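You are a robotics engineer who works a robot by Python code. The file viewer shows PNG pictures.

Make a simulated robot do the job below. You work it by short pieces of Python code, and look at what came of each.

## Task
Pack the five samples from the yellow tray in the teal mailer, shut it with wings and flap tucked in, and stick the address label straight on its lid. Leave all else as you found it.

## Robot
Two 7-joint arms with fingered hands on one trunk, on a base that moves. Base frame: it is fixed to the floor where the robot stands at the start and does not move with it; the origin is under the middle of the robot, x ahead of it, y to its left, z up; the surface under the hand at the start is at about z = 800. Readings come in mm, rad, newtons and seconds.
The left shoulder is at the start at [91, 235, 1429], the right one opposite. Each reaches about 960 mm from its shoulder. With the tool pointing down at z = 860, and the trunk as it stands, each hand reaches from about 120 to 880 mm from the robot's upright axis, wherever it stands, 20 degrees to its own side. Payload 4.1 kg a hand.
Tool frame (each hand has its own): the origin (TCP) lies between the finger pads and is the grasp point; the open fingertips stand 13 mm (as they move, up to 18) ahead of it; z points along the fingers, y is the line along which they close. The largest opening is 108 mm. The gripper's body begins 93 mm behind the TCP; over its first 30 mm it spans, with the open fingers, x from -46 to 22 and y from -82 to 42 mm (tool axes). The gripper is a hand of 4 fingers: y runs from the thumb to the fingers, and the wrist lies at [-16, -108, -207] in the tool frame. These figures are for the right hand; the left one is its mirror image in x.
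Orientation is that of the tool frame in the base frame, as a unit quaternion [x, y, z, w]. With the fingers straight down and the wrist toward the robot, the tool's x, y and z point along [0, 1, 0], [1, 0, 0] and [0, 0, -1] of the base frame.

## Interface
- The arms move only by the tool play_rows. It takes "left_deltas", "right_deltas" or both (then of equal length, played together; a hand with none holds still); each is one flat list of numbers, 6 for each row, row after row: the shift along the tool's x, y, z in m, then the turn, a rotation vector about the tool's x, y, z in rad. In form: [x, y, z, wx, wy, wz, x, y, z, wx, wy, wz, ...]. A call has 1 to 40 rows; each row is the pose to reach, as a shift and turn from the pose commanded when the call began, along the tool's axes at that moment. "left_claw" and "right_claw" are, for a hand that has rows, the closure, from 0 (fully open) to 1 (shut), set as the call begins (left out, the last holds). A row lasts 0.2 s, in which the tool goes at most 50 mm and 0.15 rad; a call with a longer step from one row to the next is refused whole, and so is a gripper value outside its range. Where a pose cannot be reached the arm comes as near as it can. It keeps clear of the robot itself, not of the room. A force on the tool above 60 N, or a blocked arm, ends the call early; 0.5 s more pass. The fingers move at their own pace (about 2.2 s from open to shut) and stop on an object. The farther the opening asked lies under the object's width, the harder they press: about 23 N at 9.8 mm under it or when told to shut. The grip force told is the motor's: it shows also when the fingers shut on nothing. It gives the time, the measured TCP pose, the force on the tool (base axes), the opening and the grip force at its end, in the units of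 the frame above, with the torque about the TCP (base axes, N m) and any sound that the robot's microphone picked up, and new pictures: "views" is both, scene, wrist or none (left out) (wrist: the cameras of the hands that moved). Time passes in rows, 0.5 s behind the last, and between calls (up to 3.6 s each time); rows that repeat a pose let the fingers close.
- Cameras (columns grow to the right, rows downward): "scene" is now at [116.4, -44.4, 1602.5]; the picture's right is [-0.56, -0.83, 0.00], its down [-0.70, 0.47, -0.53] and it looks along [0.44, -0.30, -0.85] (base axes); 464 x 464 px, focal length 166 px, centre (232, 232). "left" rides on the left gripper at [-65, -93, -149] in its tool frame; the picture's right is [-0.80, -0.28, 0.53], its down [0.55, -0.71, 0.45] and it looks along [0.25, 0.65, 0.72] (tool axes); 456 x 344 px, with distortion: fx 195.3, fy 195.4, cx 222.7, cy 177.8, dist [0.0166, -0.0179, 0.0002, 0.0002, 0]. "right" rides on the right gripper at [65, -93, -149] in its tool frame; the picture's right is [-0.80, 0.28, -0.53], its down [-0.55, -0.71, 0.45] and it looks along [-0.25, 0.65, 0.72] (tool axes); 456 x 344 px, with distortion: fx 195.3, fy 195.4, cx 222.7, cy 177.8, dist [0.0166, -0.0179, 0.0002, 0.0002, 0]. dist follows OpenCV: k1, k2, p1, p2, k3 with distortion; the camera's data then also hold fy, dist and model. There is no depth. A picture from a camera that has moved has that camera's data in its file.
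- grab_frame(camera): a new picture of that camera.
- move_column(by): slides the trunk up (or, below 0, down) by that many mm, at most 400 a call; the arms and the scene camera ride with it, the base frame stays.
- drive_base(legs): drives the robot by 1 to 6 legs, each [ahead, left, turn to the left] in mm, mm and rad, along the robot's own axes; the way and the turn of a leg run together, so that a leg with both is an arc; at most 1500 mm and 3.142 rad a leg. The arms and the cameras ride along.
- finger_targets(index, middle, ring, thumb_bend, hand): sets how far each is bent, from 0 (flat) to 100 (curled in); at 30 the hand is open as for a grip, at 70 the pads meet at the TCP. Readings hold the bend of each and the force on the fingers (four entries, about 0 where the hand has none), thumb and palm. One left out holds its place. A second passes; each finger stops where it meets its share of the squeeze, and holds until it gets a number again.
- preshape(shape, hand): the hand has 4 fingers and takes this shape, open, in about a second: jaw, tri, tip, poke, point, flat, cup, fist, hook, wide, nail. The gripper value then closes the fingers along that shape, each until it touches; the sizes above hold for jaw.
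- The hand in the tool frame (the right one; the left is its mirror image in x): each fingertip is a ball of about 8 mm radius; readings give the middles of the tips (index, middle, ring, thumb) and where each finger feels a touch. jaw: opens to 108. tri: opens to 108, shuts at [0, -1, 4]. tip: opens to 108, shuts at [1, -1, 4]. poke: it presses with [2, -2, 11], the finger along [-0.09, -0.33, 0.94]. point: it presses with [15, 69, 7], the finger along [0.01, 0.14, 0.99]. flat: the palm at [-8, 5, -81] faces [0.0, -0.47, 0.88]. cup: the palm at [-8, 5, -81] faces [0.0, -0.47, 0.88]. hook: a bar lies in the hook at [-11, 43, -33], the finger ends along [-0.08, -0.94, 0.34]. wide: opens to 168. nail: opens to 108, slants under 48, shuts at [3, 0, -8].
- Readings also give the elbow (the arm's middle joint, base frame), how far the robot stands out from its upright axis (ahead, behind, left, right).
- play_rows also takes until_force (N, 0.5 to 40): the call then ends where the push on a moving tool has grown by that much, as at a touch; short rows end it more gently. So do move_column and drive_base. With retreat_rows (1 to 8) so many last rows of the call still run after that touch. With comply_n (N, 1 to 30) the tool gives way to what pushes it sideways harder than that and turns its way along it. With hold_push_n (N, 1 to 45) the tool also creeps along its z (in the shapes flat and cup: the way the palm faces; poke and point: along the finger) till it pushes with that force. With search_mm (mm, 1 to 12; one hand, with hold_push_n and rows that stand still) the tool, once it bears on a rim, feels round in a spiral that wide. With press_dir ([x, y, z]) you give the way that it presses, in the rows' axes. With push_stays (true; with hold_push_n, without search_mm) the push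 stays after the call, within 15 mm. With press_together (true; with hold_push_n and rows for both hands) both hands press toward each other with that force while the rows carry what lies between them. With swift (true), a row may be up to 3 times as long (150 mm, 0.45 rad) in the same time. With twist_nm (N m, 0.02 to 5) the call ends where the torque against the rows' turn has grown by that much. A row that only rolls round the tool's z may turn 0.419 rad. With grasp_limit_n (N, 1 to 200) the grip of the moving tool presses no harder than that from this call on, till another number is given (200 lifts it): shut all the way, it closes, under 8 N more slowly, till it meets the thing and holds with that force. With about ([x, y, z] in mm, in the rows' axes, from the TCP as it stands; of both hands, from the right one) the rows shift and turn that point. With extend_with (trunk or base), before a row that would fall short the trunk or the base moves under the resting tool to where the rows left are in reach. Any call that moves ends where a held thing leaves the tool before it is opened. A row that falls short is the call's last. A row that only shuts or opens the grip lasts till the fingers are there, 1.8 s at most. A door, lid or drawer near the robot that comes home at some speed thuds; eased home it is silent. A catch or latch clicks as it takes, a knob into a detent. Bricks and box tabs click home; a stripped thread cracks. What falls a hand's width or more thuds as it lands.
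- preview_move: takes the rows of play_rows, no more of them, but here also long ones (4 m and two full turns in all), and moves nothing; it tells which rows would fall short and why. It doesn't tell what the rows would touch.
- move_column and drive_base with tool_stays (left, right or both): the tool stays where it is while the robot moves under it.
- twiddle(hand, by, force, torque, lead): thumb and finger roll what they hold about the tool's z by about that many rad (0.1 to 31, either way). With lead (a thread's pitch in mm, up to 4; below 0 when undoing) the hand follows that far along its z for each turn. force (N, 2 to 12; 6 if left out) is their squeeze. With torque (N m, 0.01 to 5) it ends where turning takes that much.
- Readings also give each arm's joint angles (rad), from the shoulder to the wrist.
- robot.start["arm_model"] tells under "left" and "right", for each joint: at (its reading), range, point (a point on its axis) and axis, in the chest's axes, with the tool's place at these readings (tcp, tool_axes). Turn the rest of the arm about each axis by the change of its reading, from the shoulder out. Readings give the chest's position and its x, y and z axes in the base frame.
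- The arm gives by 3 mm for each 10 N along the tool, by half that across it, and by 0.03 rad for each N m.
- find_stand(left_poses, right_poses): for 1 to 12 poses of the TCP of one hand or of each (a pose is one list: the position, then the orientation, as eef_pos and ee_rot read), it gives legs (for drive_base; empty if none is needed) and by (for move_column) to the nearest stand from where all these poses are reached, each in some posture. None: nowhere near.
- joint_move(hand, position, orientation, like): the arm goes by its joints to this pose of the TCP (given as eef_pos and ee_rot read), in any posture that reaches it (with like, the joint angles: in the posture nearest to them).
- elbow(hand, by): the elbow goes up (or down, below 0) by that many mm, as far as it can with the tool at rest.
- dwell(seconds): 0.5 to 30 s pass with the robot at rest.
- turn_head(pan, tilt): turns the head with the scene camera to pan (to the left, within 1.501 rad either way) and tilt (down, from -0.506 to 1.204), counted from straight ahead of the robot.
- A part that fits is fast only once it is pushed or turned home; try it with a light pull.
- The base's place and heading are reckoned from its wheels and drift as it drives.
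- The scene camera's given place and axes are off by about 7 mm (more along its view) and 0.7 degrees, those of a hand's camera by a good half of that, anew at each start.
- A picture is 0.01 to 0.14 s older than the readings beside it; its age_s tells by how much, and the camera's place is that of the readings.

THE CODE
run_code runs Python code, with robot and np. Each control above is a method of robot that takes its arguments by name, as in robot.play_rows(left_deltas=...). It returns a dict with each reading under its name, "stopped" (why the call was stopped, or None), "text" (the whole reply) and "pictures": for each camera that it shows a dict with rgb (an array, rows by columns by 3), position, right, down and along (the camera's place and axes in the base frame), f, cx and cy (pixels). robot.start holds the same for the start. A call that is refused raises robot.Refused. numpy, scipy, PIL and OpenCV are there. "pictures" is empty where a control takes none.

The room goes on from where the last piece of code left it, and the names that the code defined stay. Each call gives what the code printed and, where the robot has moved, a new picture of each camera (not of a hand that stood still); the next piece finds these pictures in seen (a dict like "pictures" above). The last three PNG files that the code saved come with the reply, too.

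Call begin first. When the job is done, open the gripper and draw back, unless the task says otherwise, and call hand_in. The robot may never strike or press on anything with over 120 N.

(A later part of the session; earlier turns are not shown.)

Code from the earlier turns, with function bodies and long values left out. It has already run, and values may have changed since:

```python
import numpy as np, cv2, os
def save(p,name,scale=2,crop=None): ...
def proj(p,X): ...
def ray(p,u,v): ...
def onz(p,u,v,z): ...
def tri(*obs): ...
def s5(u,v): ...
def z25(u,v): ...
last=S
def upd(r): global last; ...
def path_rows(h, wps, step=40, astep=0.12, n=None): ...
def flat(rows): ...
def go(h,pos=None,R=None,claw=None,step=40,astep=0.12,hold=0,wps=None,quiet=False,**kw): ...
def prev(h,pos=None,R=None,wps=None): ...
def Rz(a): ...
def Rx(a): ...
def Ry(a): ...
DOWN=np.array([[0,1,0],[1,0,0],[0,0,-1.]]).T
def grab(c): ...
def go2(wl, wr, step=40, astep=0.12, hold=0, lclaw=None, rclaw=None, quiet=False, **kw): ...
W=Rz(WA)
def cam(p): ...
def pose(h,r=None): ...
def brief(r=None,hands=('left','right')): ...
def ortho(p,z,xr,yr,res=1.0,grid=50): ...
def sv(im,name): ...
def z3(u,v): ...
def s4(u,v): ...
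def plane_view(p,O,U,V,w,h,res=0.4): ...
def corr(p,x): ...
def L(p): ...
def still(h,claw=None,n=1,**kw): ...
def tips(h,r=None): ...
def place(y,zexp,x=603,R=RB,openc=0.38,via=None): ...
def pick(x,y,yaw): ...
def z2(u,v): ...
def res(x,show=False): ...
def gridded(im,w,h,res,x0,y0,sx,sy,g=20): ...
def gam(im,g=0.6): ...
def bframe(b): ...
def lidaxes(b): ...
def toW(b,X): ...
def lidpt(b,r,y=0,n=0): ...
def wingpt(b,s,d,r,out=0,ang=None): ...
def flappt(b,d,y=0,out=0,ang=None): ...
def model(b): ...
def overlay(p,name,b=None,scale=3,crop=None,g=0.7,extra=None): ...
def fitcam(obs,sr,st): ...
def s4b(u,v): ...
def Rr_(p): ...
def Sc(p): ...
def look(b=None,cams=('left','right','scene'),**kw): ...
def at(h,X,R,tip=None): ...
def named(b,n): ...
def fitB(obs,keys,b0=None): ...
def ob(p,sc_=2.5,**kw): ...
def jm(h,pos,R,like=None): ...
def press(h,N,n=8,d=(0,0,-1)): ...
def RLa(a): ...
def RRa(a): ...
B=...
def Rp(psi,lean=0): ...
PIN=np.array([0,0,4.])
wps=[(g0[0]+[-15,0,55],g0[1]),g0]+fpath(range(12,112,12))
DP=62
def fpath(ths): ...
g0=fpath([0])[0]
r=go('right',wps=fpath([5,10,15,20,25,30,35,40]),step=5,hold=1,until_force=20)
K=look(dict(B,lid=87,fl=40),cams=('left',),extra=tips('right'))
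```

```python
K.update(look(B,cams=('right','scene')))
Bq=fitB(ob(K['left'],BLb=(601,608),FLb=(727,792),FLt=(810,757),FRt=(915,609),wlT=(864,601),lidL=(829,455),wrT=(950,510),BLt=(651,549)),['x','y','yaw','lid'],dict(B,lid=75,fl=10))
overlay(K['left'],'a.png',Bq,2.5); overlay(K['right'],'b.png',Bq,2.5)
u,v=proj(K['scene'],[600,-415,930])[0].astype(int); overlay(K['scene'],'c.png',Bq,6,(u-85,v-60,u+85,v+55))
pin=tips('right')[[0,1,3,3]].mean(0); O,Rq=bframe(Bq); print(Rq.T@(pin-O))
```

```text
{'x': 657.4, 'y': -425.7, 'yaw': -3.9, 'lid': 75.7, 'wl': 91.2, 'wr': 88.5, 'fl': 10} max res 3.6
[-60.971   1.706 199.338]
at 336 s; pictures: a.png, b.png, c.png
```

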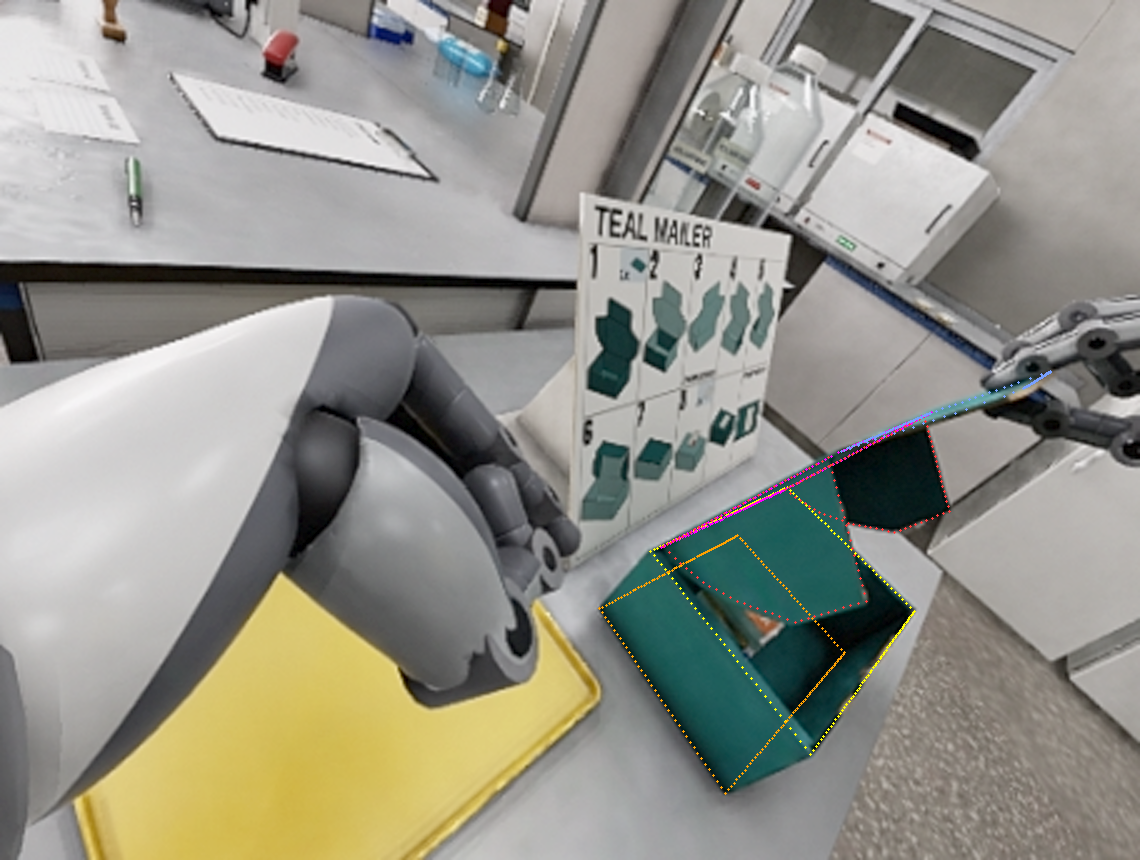

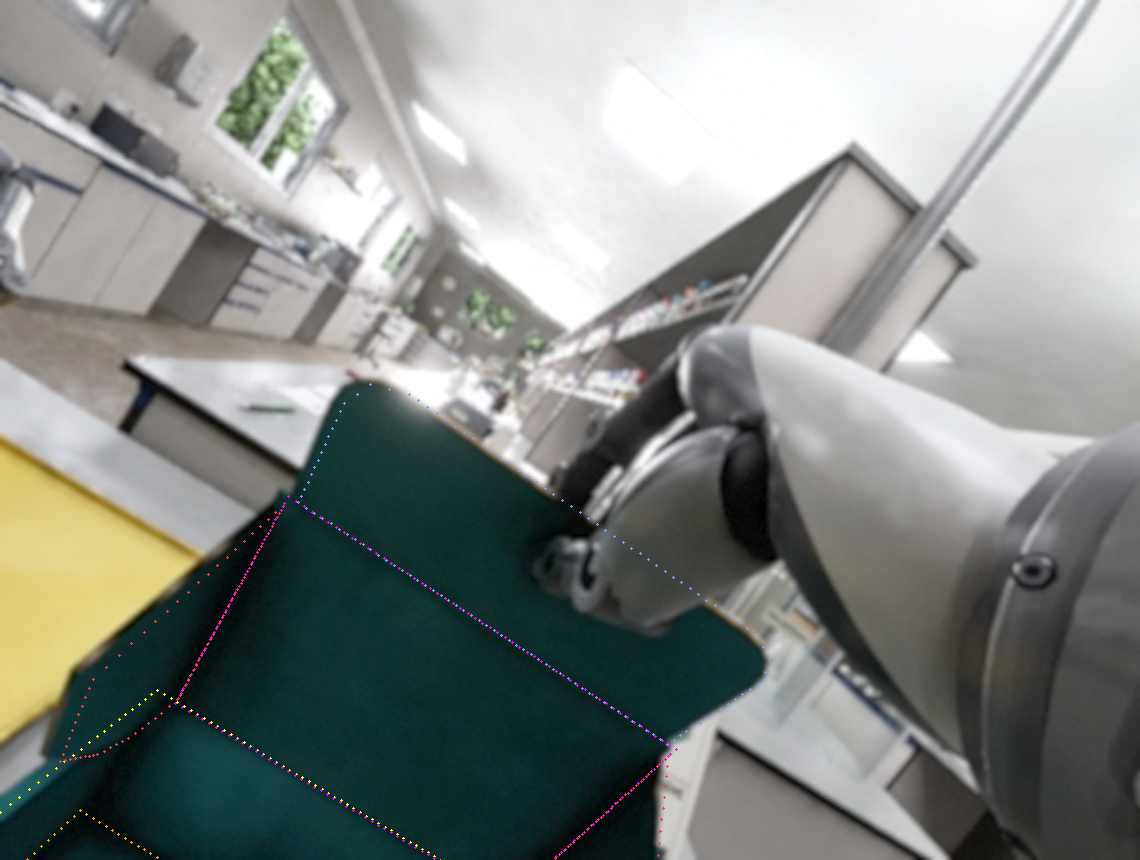

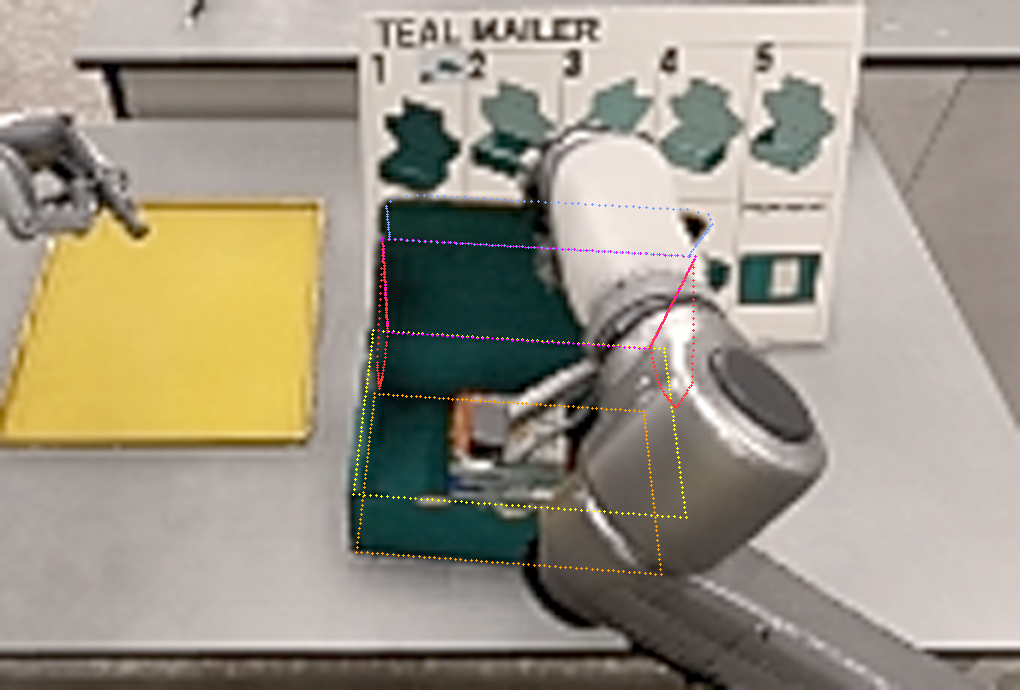

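```python
B.update(x=Bq['x'],y=Bq['y'],yaw=Bq['yaw'])
DP=58
def fp(t,lid,psi,yaw=None): return at('right',flappt(dict(B,lid=lid),DP,1,0,t),Rz(B['yaw'] if yaw is None else yaw)@Ry(-psi)@DOWN,PIN)
r=go('right',wps=[fp(22,79,45,3),fp(32,82,46,0),fp(40,84,47,-2),fp(47,86,48,-3)],step=1.5,astep=0.03,hold=1,until_force=15)
print(r['right_fingertips'])
K=look(dict(B,lid=86,fl=47),cams=('left',),extra=tips('right'))
```

```text
t 339.0 stopped: None
  right [ 600.1 -421.6 1075.9] y [ 0.67 -0.03  0.74] z [ 0.74 -0.04 -0.67] F [-3.3 -1.3  7.3] open 4.3 grip 15.7 ff [6.8, 10.0, 0.0, 0.1, 15.0, 0.1]
   right_touch [[7.0, 0.7, 1.7], [-14.0, -2.2, 1.8], None, [-0.2, -2.9, 2.9]]
[[8.2, 7.0, 2.5], [-14.1, 3.7, 2.5], [-27.6, -4.0, -70.1], [1.6, -8.8, 2.2]]
at 339 s; pictures: scene, right, a.png
```

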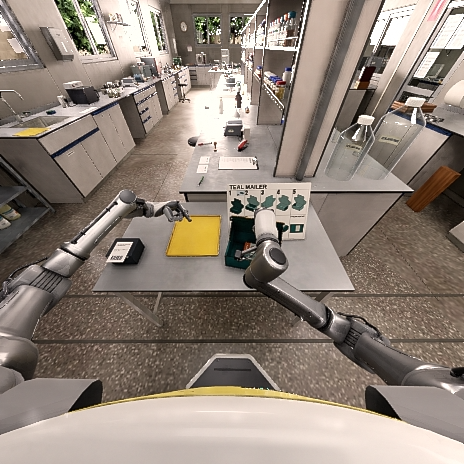

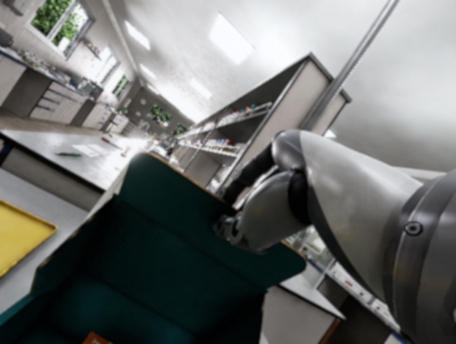

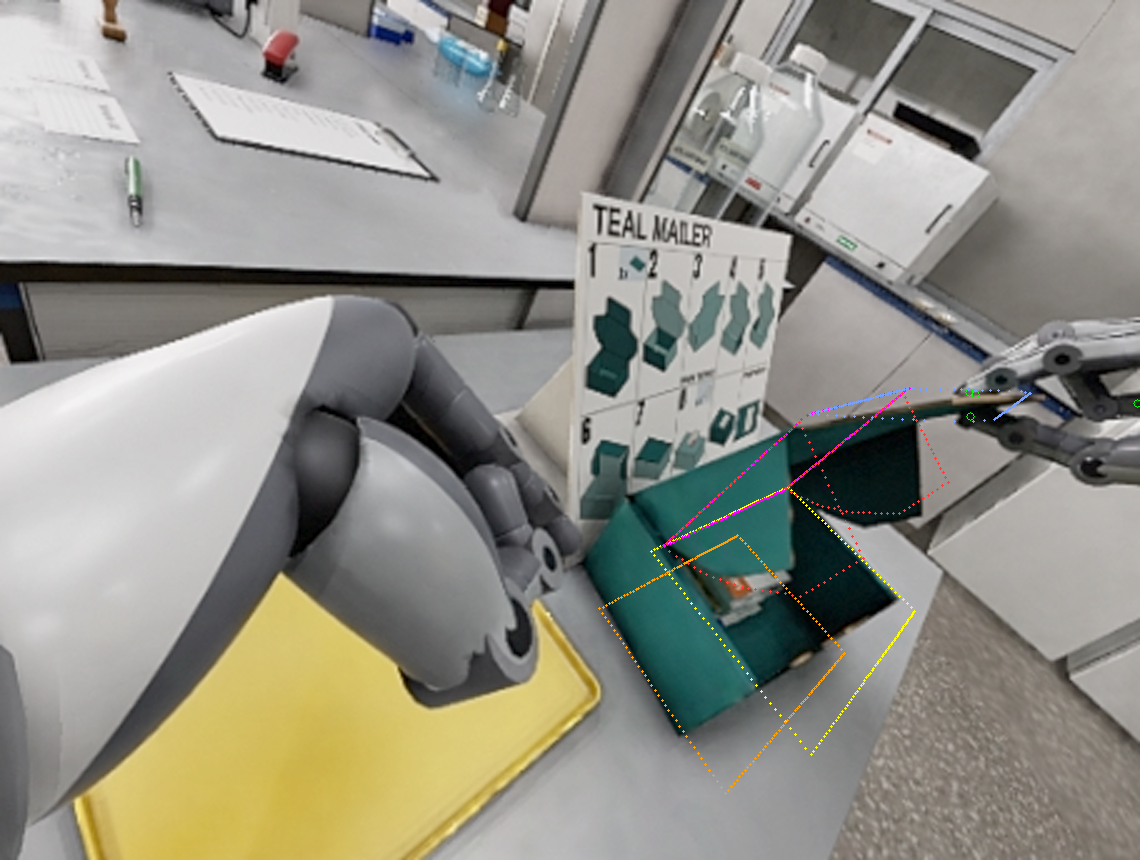

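```python
K.update(look(B,cams=('right','scene')))
Bq=fitB(ob(K['left'],BLb=(585,562),FLb=(682,736),FLt=(754,690),FRt=(899,601),wlT=(793,567),lidL=(791,428),wrT=(921,515),BLt=(628,497)),['x','y','yaw','lid'],dict(B,yaw=-14,lid=72,fl=10))
overlay(K['left'],'a.png',Bq,2.5); overlay(K['right'],'b.png',Bq,2.5)
u,v=proj(K['scene'],[600,-415,930])[0].astype(int); overlay(K['scene'],'c.png',Bq,6,(u-85,v-60,u+85,v+55))
pin=tips('right')[[0,1,3,3]].mean(0); O,Rq=bframe(Bq); print(Rq.T@(pin-O), named(Bq,'BLb'))
```

```text
{'x': 686.1, 'y': -440.6, 'yaw': -11.1, 'lid': 68.4, 'wl': 91.2, 'wr': 88.5, 'fl': 10} max res 4.1
[-87.423   1.59  185.048] [ 709.939 -324.019  800.   ]
at 339 s; pictures: a.png, b.png, c.png
```

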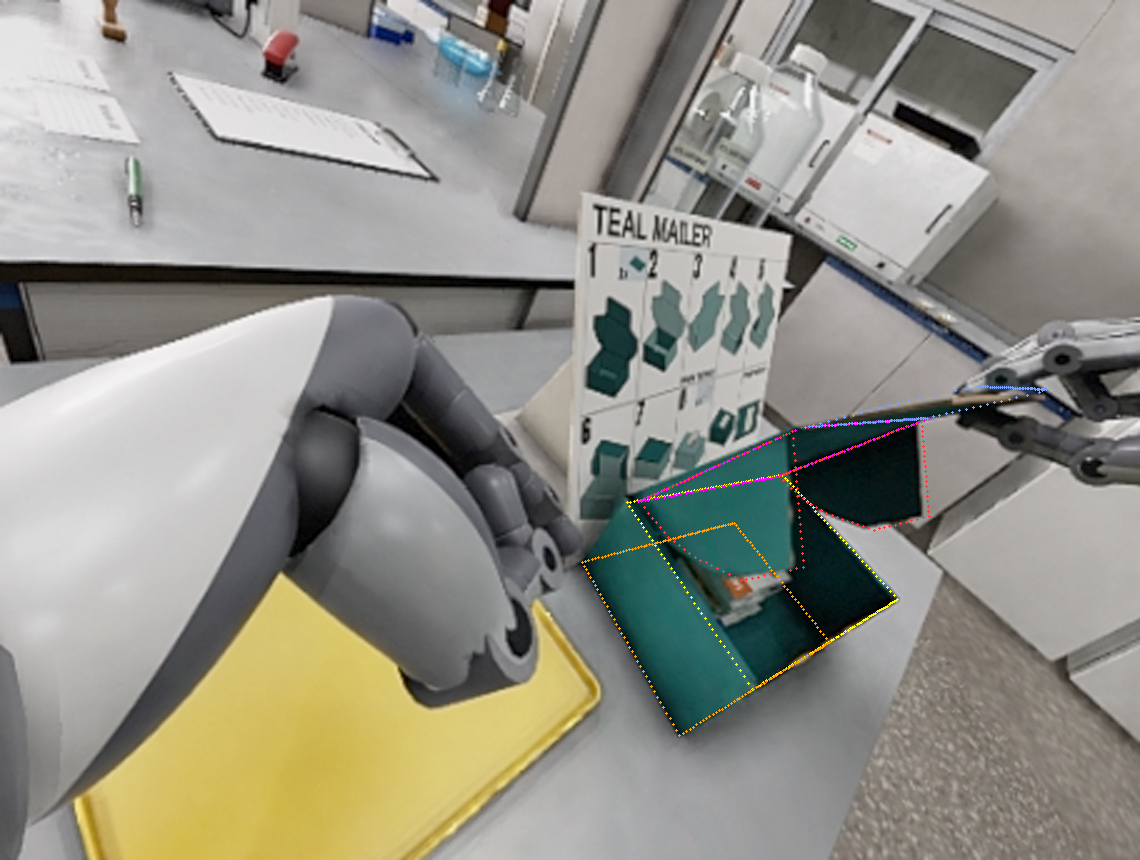

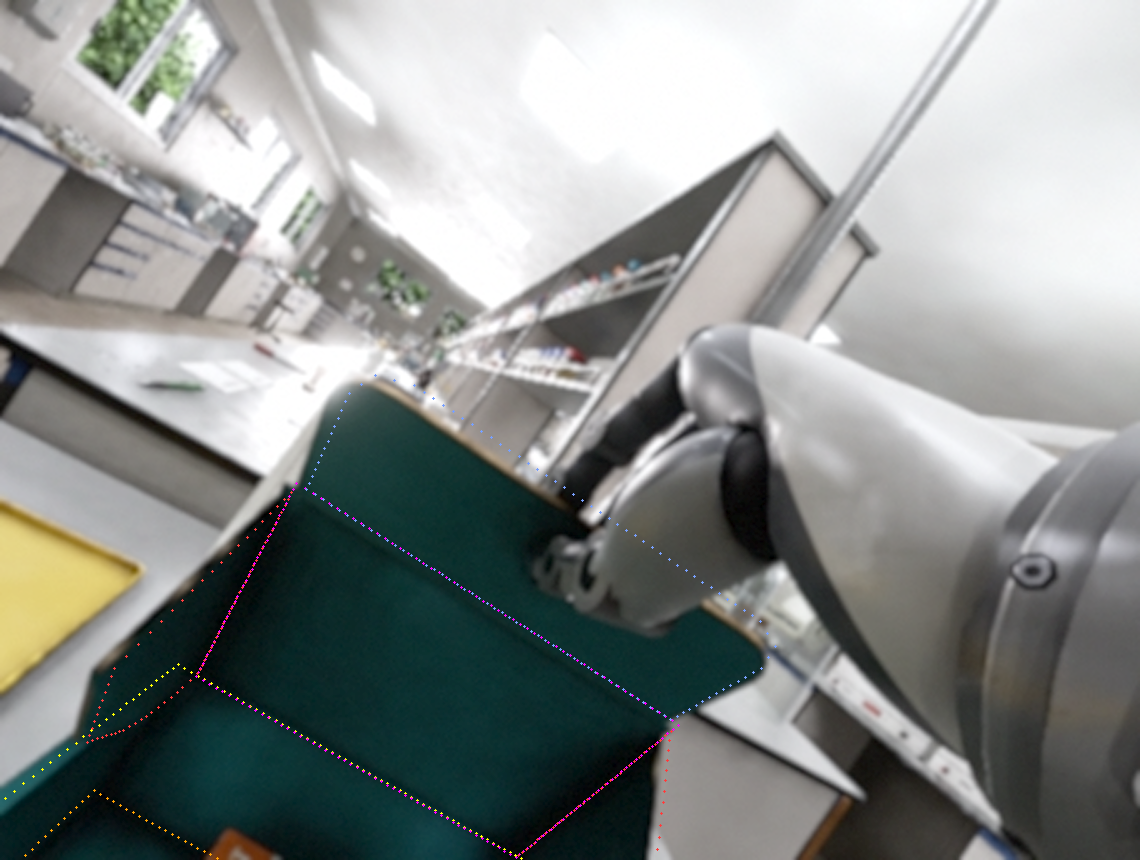

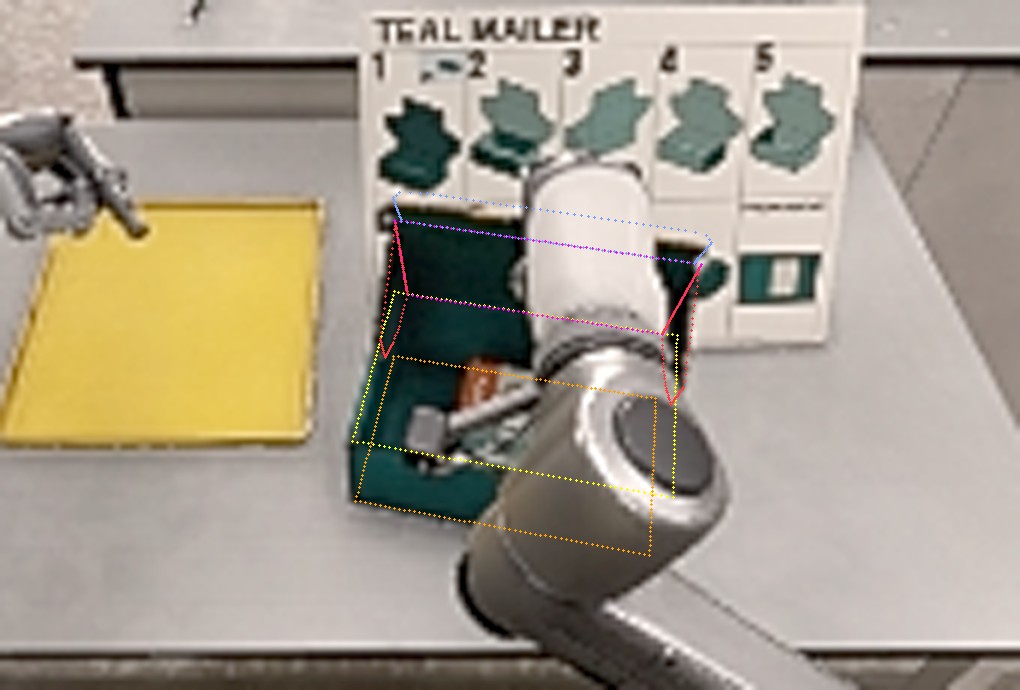

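```python
P,R=pose('right')
u=(pin-O)/np.linalg.norm(pin-O)
r=still('right',1.0,1,grasp_limit_n=10)
R1=Rz(6)@Ry(-40)@DOWN
p1=pin+u*4.5
r=go('right',wps=[at('right',p1,R,PIN),at('right',p1+[-20,5,1],Rz(1)@Ry(-44)@DOWN,PIN),at('right',p1+[-48,14,2],R1,PIN)],step=3,astep=0.03,hold=2,until_force=6)
print(r['right_fingertips'])
K=look(dict(Bq,x=640,y=-426,yaw=-2),extra=tips('right'))
```

```text
t 344.4 stopped: None
  right [ 551.1 -407.9 1079.9] y [0.77 0.08 0.63] z [ 0.63  0.07 -0.77] F [ 0.4 -0.2  0.3] open 0.7 grip 10.3 ff [4.2, 4.6, 0.0, 0.1, 8.2, 0.1]
   right_touch [[10.0, 1.0, 3.3], [-8.6, -1.5, 3.2], None, [0.9, -3.3, 4.1]]
[[9.4, 6.4, 4.5], [-9.2, 4.2, 4.3], [-27.6, -4.0, -70.1], [1.1, -8.5, 3.2]]
at 344 s; pictures: scene, right, a.png, b.png, c.png
```

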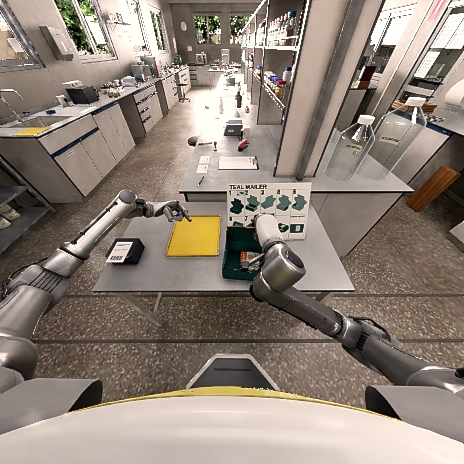

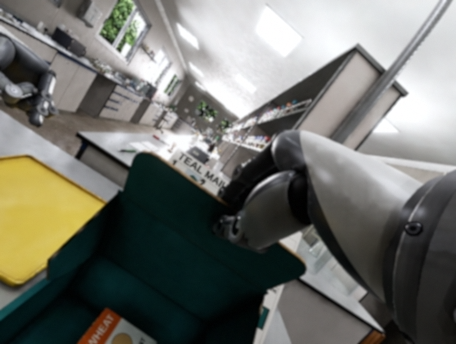

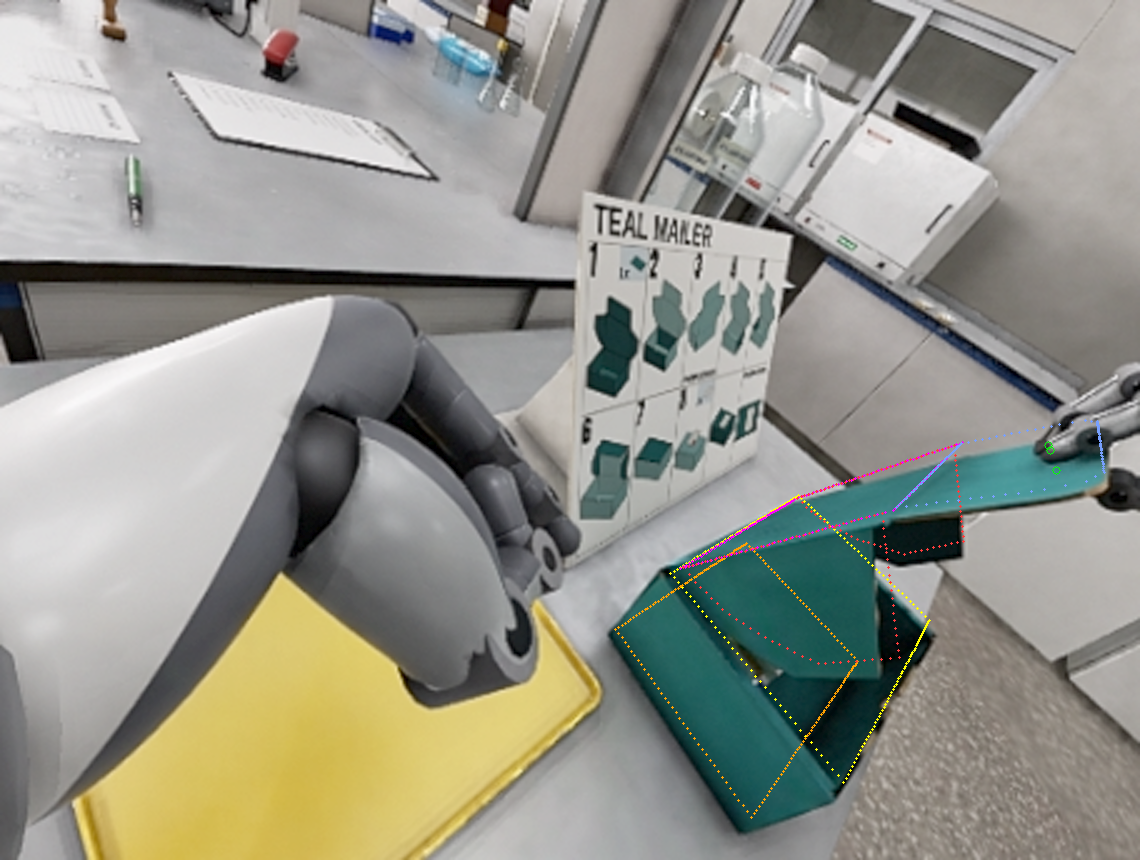

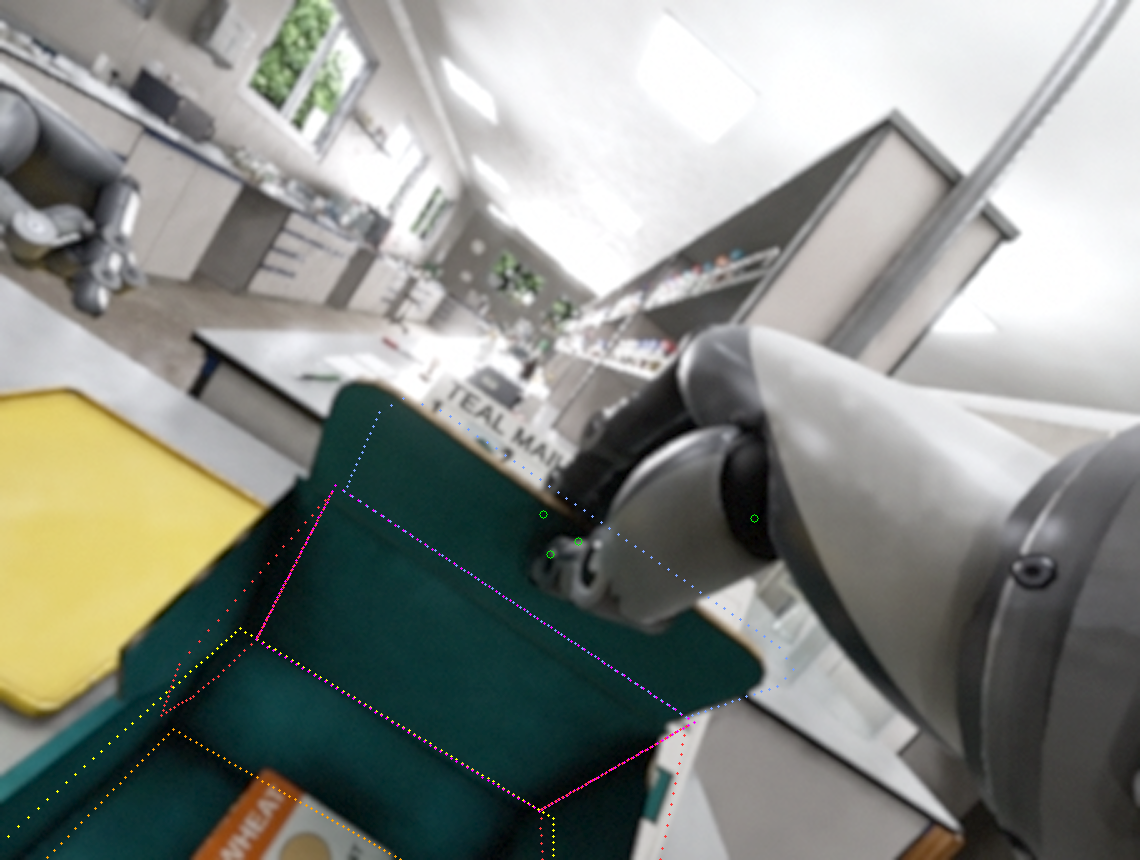

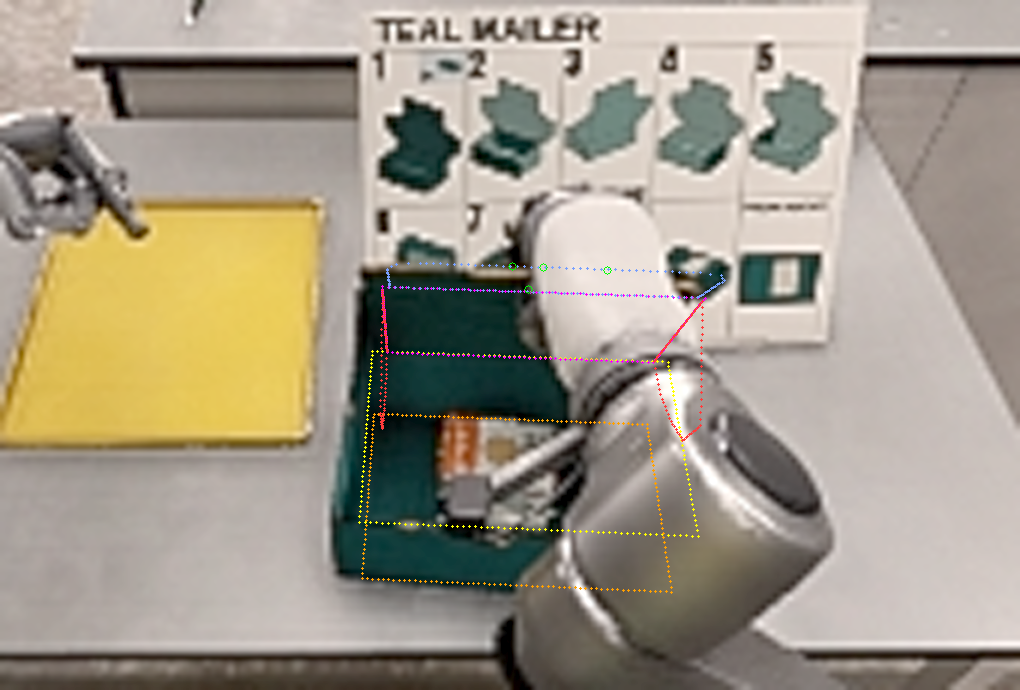

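```python
Bq=fitB(ob(K['left'],BLb=(609,633),FLb=(742,833),FLt=(833,799),FRt=(936,635),wlT=(880,677),wrT=(964,558),BLt=(663,569)),['x','y','yaw','lid'],dict(Bq,x=640,y=-412,yaw=-3))
pin=tips('right')[[0,1,3,3]].mean(0); O,Rq=bframe(Bq); pl=Rq.T@(pin-O); print(pl)
rad=np.hypot(pl[0],pl[2]); a0=np.degrees(np.arctan2(pl[2],-pl[0]))
wps=[at('right',O+Rq@[-rad*np.cos(np.radians(a)),pl[1],rad*np.sin(np.radians(a))],Rz(6)@Ry(-(40-(a-a0)))@DOWN,PIN) for a in np.linspace(a0,84,5)[1:]]
r=go('right',wps=wps,step=5,hold=1,until_force=6)
r=still('right',0.6,4)
P,R=pose('right')
r=go('right',P+[-10,0,45],R,step=12,hold=1)
K=look(dict(Bq,lid=85,fl=3))
```

```text
{'x': 636.6, 'y': -416.2, 'yaw': -4.2, 'lid': 66.2, 'wl': 91.2, 'wr': 88.5, 'fl': 10} max res 3.6
[-84.837   2.854 187.945]
t 348.3 stopped: None
  right [ 612.3 -411.3 1098.6] y [0.92 0.1  0.37] z [ 0.37  0.04 -0.93] F [-0.3 -0.5  3.3] open 1.4 grip 9.7 ff [4.3, 4.4, 0.0, 0.0, 8.9, 0.0]
   right_touch [[10.2, 2.2, 2.9], [-7.7, -1.2, 3.2], None, [0.1, -3.0, 4.3]]
t 352.2 stopped: None
  right [ 602.7 -412.6 1142. ] y [0.92 0.1  0.37] z [ 0.37  0.04 -0.93] F [-0.1 -0.5 -0.4] open 43.4 grip 0.1 ff [0.0, 0.1, 0.0, 0.0, 0.0, 0.0]
at 352 s; pictures: scene, right, a.png, b.png, c.png
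```

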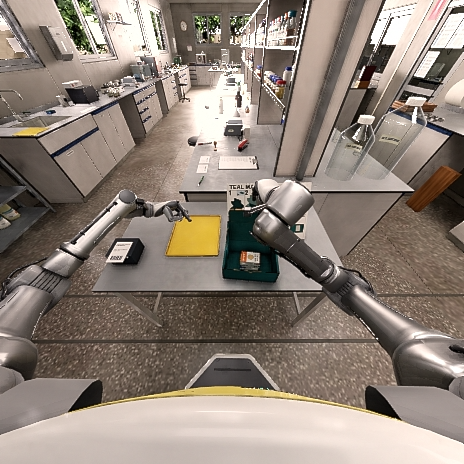

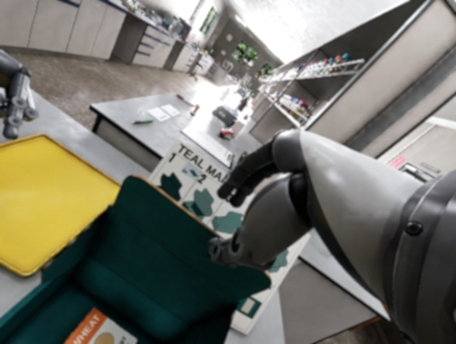

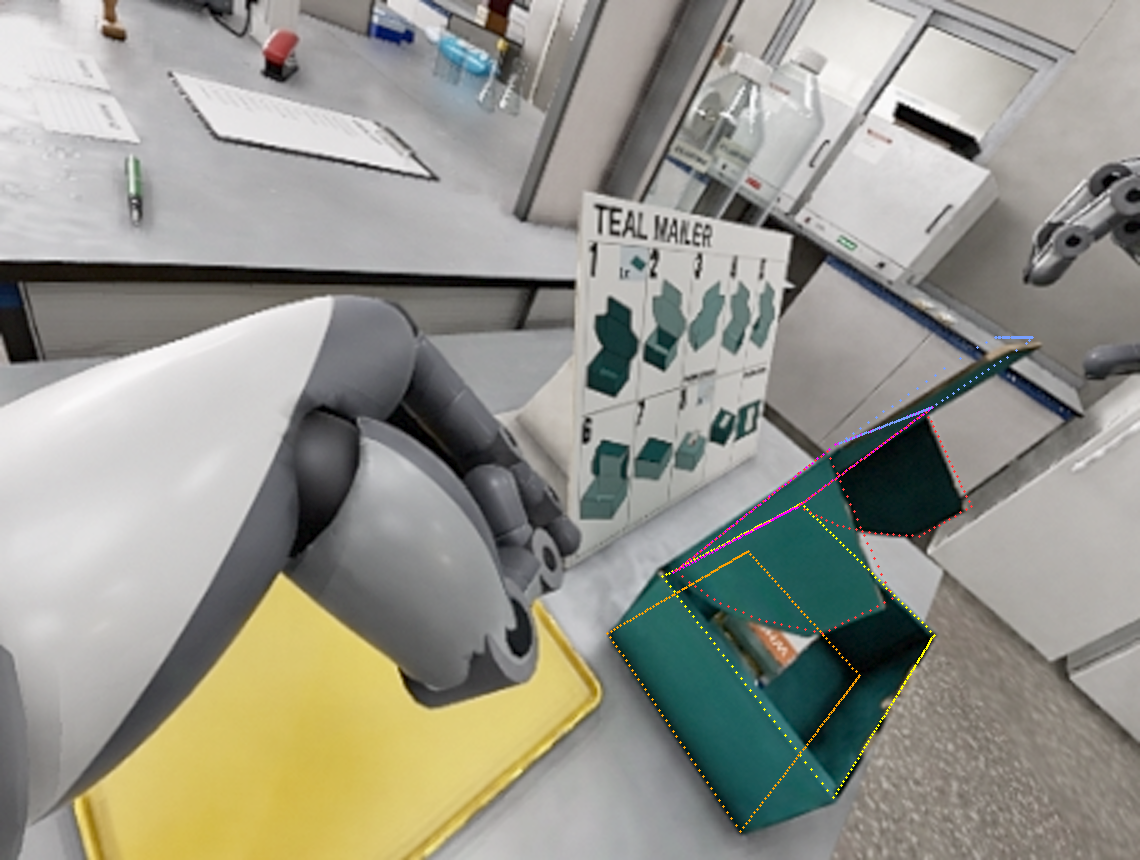

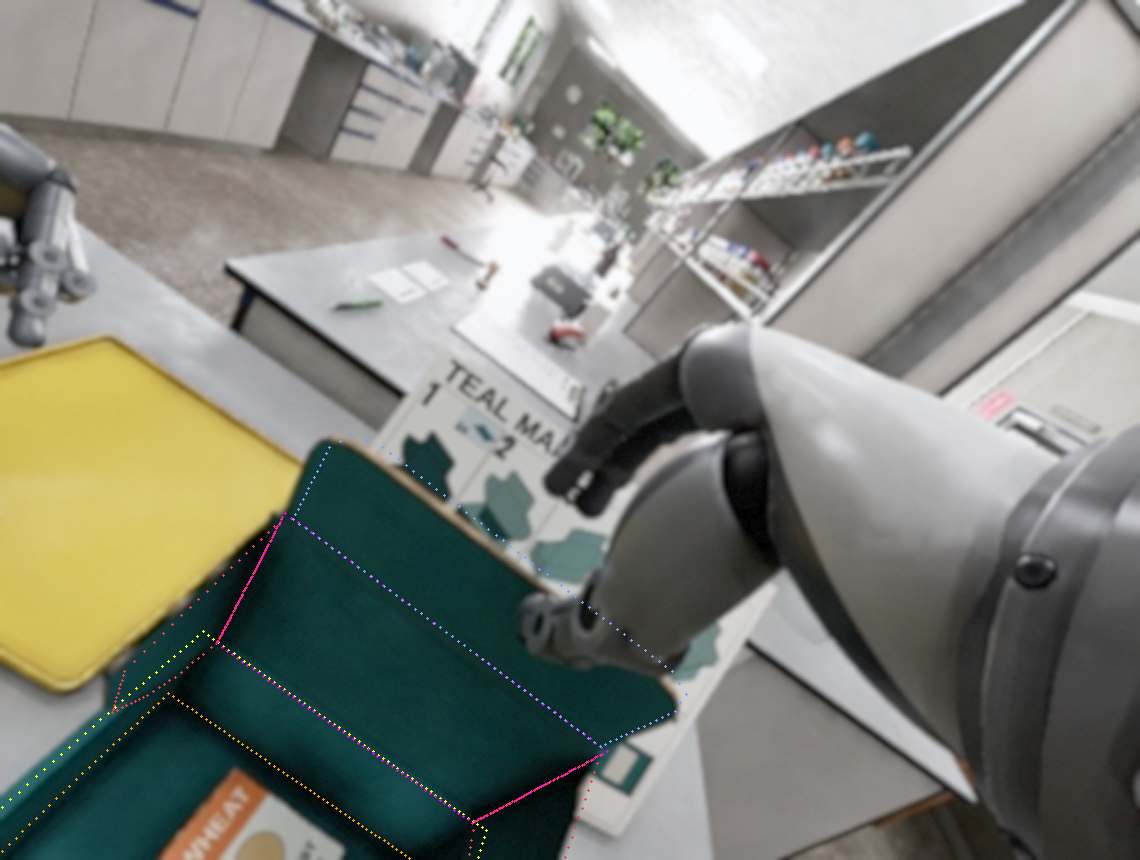

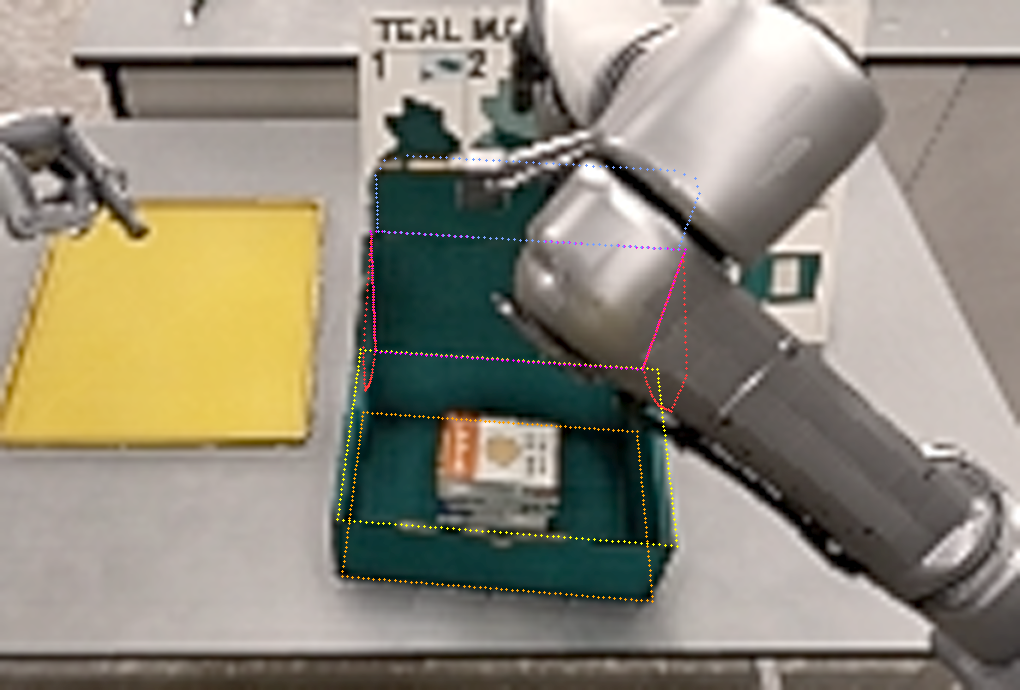

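```python
B=fitB(ob(K['left'],BLb=(609,633),FLb=(742,833),FLt=(833,799),FRt=(936,635),wlT=(882,606),wlB=(828,638),wrT=(964,510),lidL=(831,452),lidR=(928,412),fL=(1005,346))+ob(K['right'],lidL=(277,513),lidR=(601,746)),['x','y','yaw','lid','wl','wr','fl'],dict(Bq,lid=85,fl=3))
def Rq_(psi): return Rz(B['yaw'])@Ry(-psi)@Rz(9)@DOWN
def polar(rad,a,y=0): return toW(B,[-rad*np.cos(np.radians(a)),y,rad*np.sin(np.radians(a))])
g=flappt(B,62)
r=go('right',wps=[at('right',g+[-5,0,20],Rq_(28),PIN),at('right',g,Rq_(28),PIN)],step=8,hold=2)
r=still('right',1.0,6,grasp_limit_n=16); brief(r,('right',))
def pinpolar():
    pin=tips('right')[[0,1,3,3]].mean(0); O,Rq=bframe(B); pl=Rq.T@(pin-O)
    return np.hypot(pl[0],pl[2]),np.degrees(np.arctan2(pl[2],-pl[0])),pl[1]
rad,a0,y0=pinpolar(); print(rad,a0,y0)
r=go('right',wps=[at('right',polar(rad-8,a0,y0),Rq_(34),PIN),at('right',polar(rad-18,a0+1,y0),Rq_(42),PIN)],step=1.5,astep=0.03,hold=1,until_force=22)
print(pinpolar(),r['right_fingertips'])
K=look(dict(B,lid=95,fl=42),cams=('left',),extra=tips('right'))
```

```text
{'x': 637.2, 'y': -413.4, 'yaw': -3.5, 'lid': 84.5, 'wl': 89.4, 'wr': 100.2, 'fl': 5.4} max res 7.6
t 353.8 stopped: None
  right [ 610.3 -410.3 1101.4] y [0.88 0.1  0.46] z [ 0.47 -0.03 -0.88] F [-0.4  0.5  0.4] open 43.4 grip 0.1 ff [0.0, 0.0, 0.0, 0.1, 0.0, 0.0]
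t 357.5 stopped: None
  right [ 610.4 -410.4 1101. ] y [0.88 0.1  0.46] z [ 0.47 -0.03 -0.88] F [-0.1  0.9  0.2] open 0.0 grip 16.1 ff [6.9, 6.6, 0.1, 0.0, 13.7, 0.0]
   right_touch [[10.2, 0.3, 1.1], [-8.6, -2.4, 1.9], None, [0.7, -4.4, 3.8]]
210.17914176434314 82.53592276848667 1.1069120535373187
t 361.2 stopped: None
  right [ 611.9 -412.9 1085.2] y [0.74 0.12 0.67] z [ 0.67 -0.04 -0.74] F [-1.1  0.7  7.5] open 1.0 grip 15.7 ff [8.6, 7.2, 0.0, 0.0, 14.2, 0.0]
   right_touch [[9.8, 1.9, 3.4], [-8.7, -0.7, 2.8], None, [-0.5, -2.7, 3.2]]
(np.float64(194.61927633268215), np.float64(82.6654513672332), np.float64(-1.1151328723267264)) [[9.4, 6.1, 4.1], [-10.8, 3.0, 4.4], [-26.9, -5.0, -71.2], [1.4, -9.6, 2.4]]
at 361 s; pictures: scene, right, a.png
```

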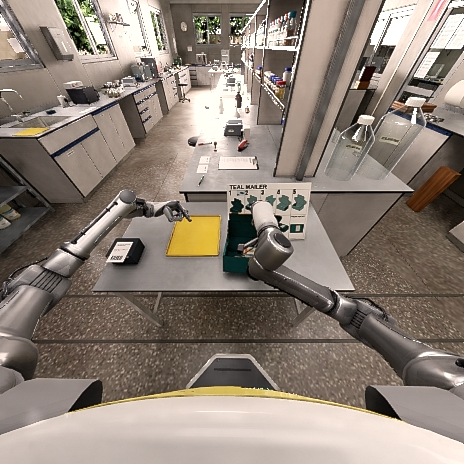

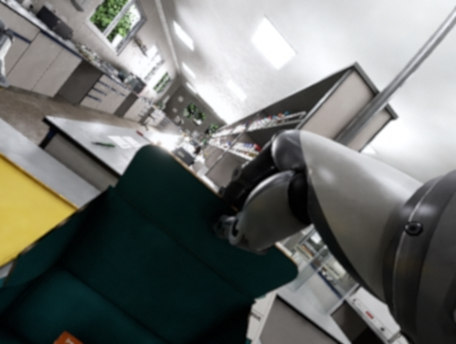

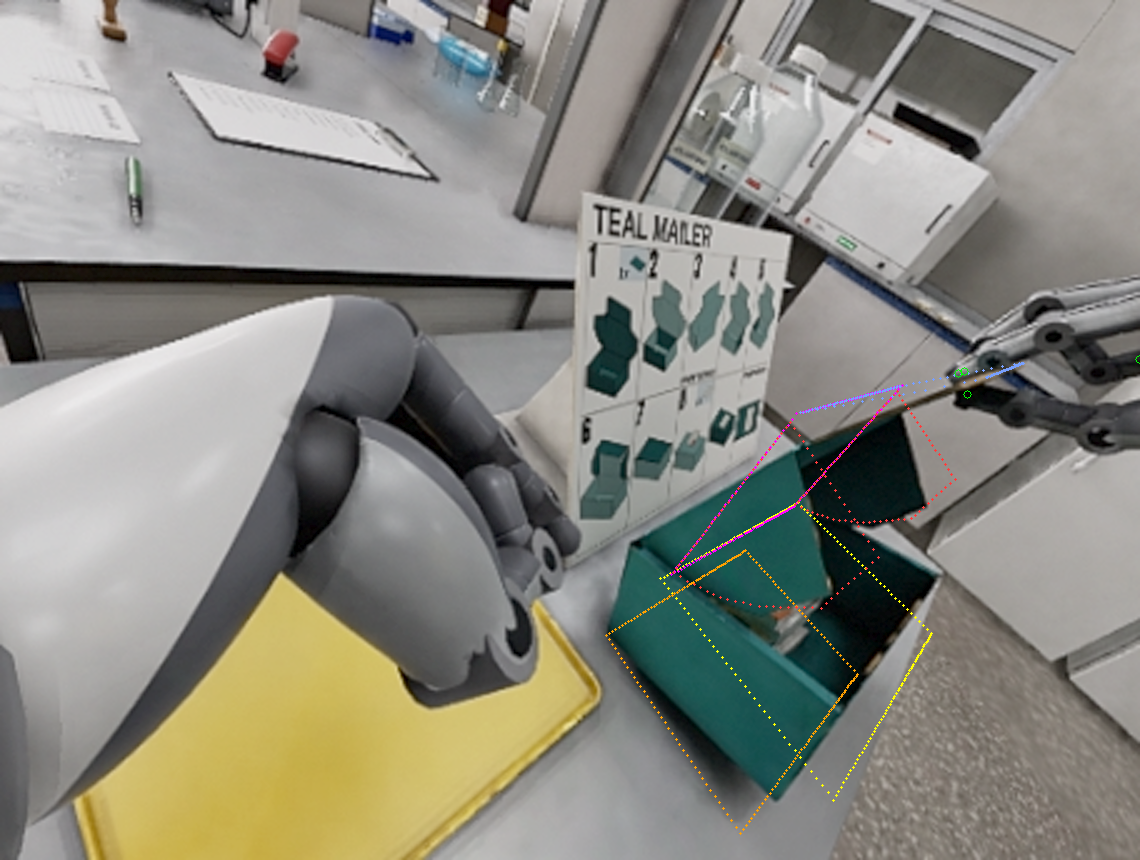

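```python
r=go('right',wps=[at('right',polar(rad-8,a0,y0),Rq_(34),PIN),at('right',polar(rad+0.5,a0-1,y0),Rq_(28),PIN)],step=1.2,astep=0.03,hold=2)
r=still('right',0.6,4)
P,R=pose('right')
r=go('right',P+[-10,0,45],R,step=12,hold=1)
K=look(B)
```

```text
t 365.1 stopped: None
  right [ 603.8 -409.  1098. ] y [0.88 0.1  0.46] z [ 0.46 -0.03 -0.89] F [-0.9 -0.8  1.9] open 1.1 grip 15.9 ff [6.9, 6.3, 0.0, 0.0, 13.1, 0.0]
   right_touch [[9.8, -0.1, 3.0], [-8.9, -2.2, 3.0], None, [-0.6, -5.2, 3.7]]
t 368.7 stopped: None
  right [ 594.  -410.6 1142.8] y [0.88 0.1  0.46] z [ 0.46 -0.03 -0.89] F [ 0.7 -0.1 -0.6] open 43.1 grip 0.1 ff [0.0, 0.0, 0.1, 0.1, 0.0, 0.0]
at 369 s; pictures: scene, right, a.png, b.png, c.png
```

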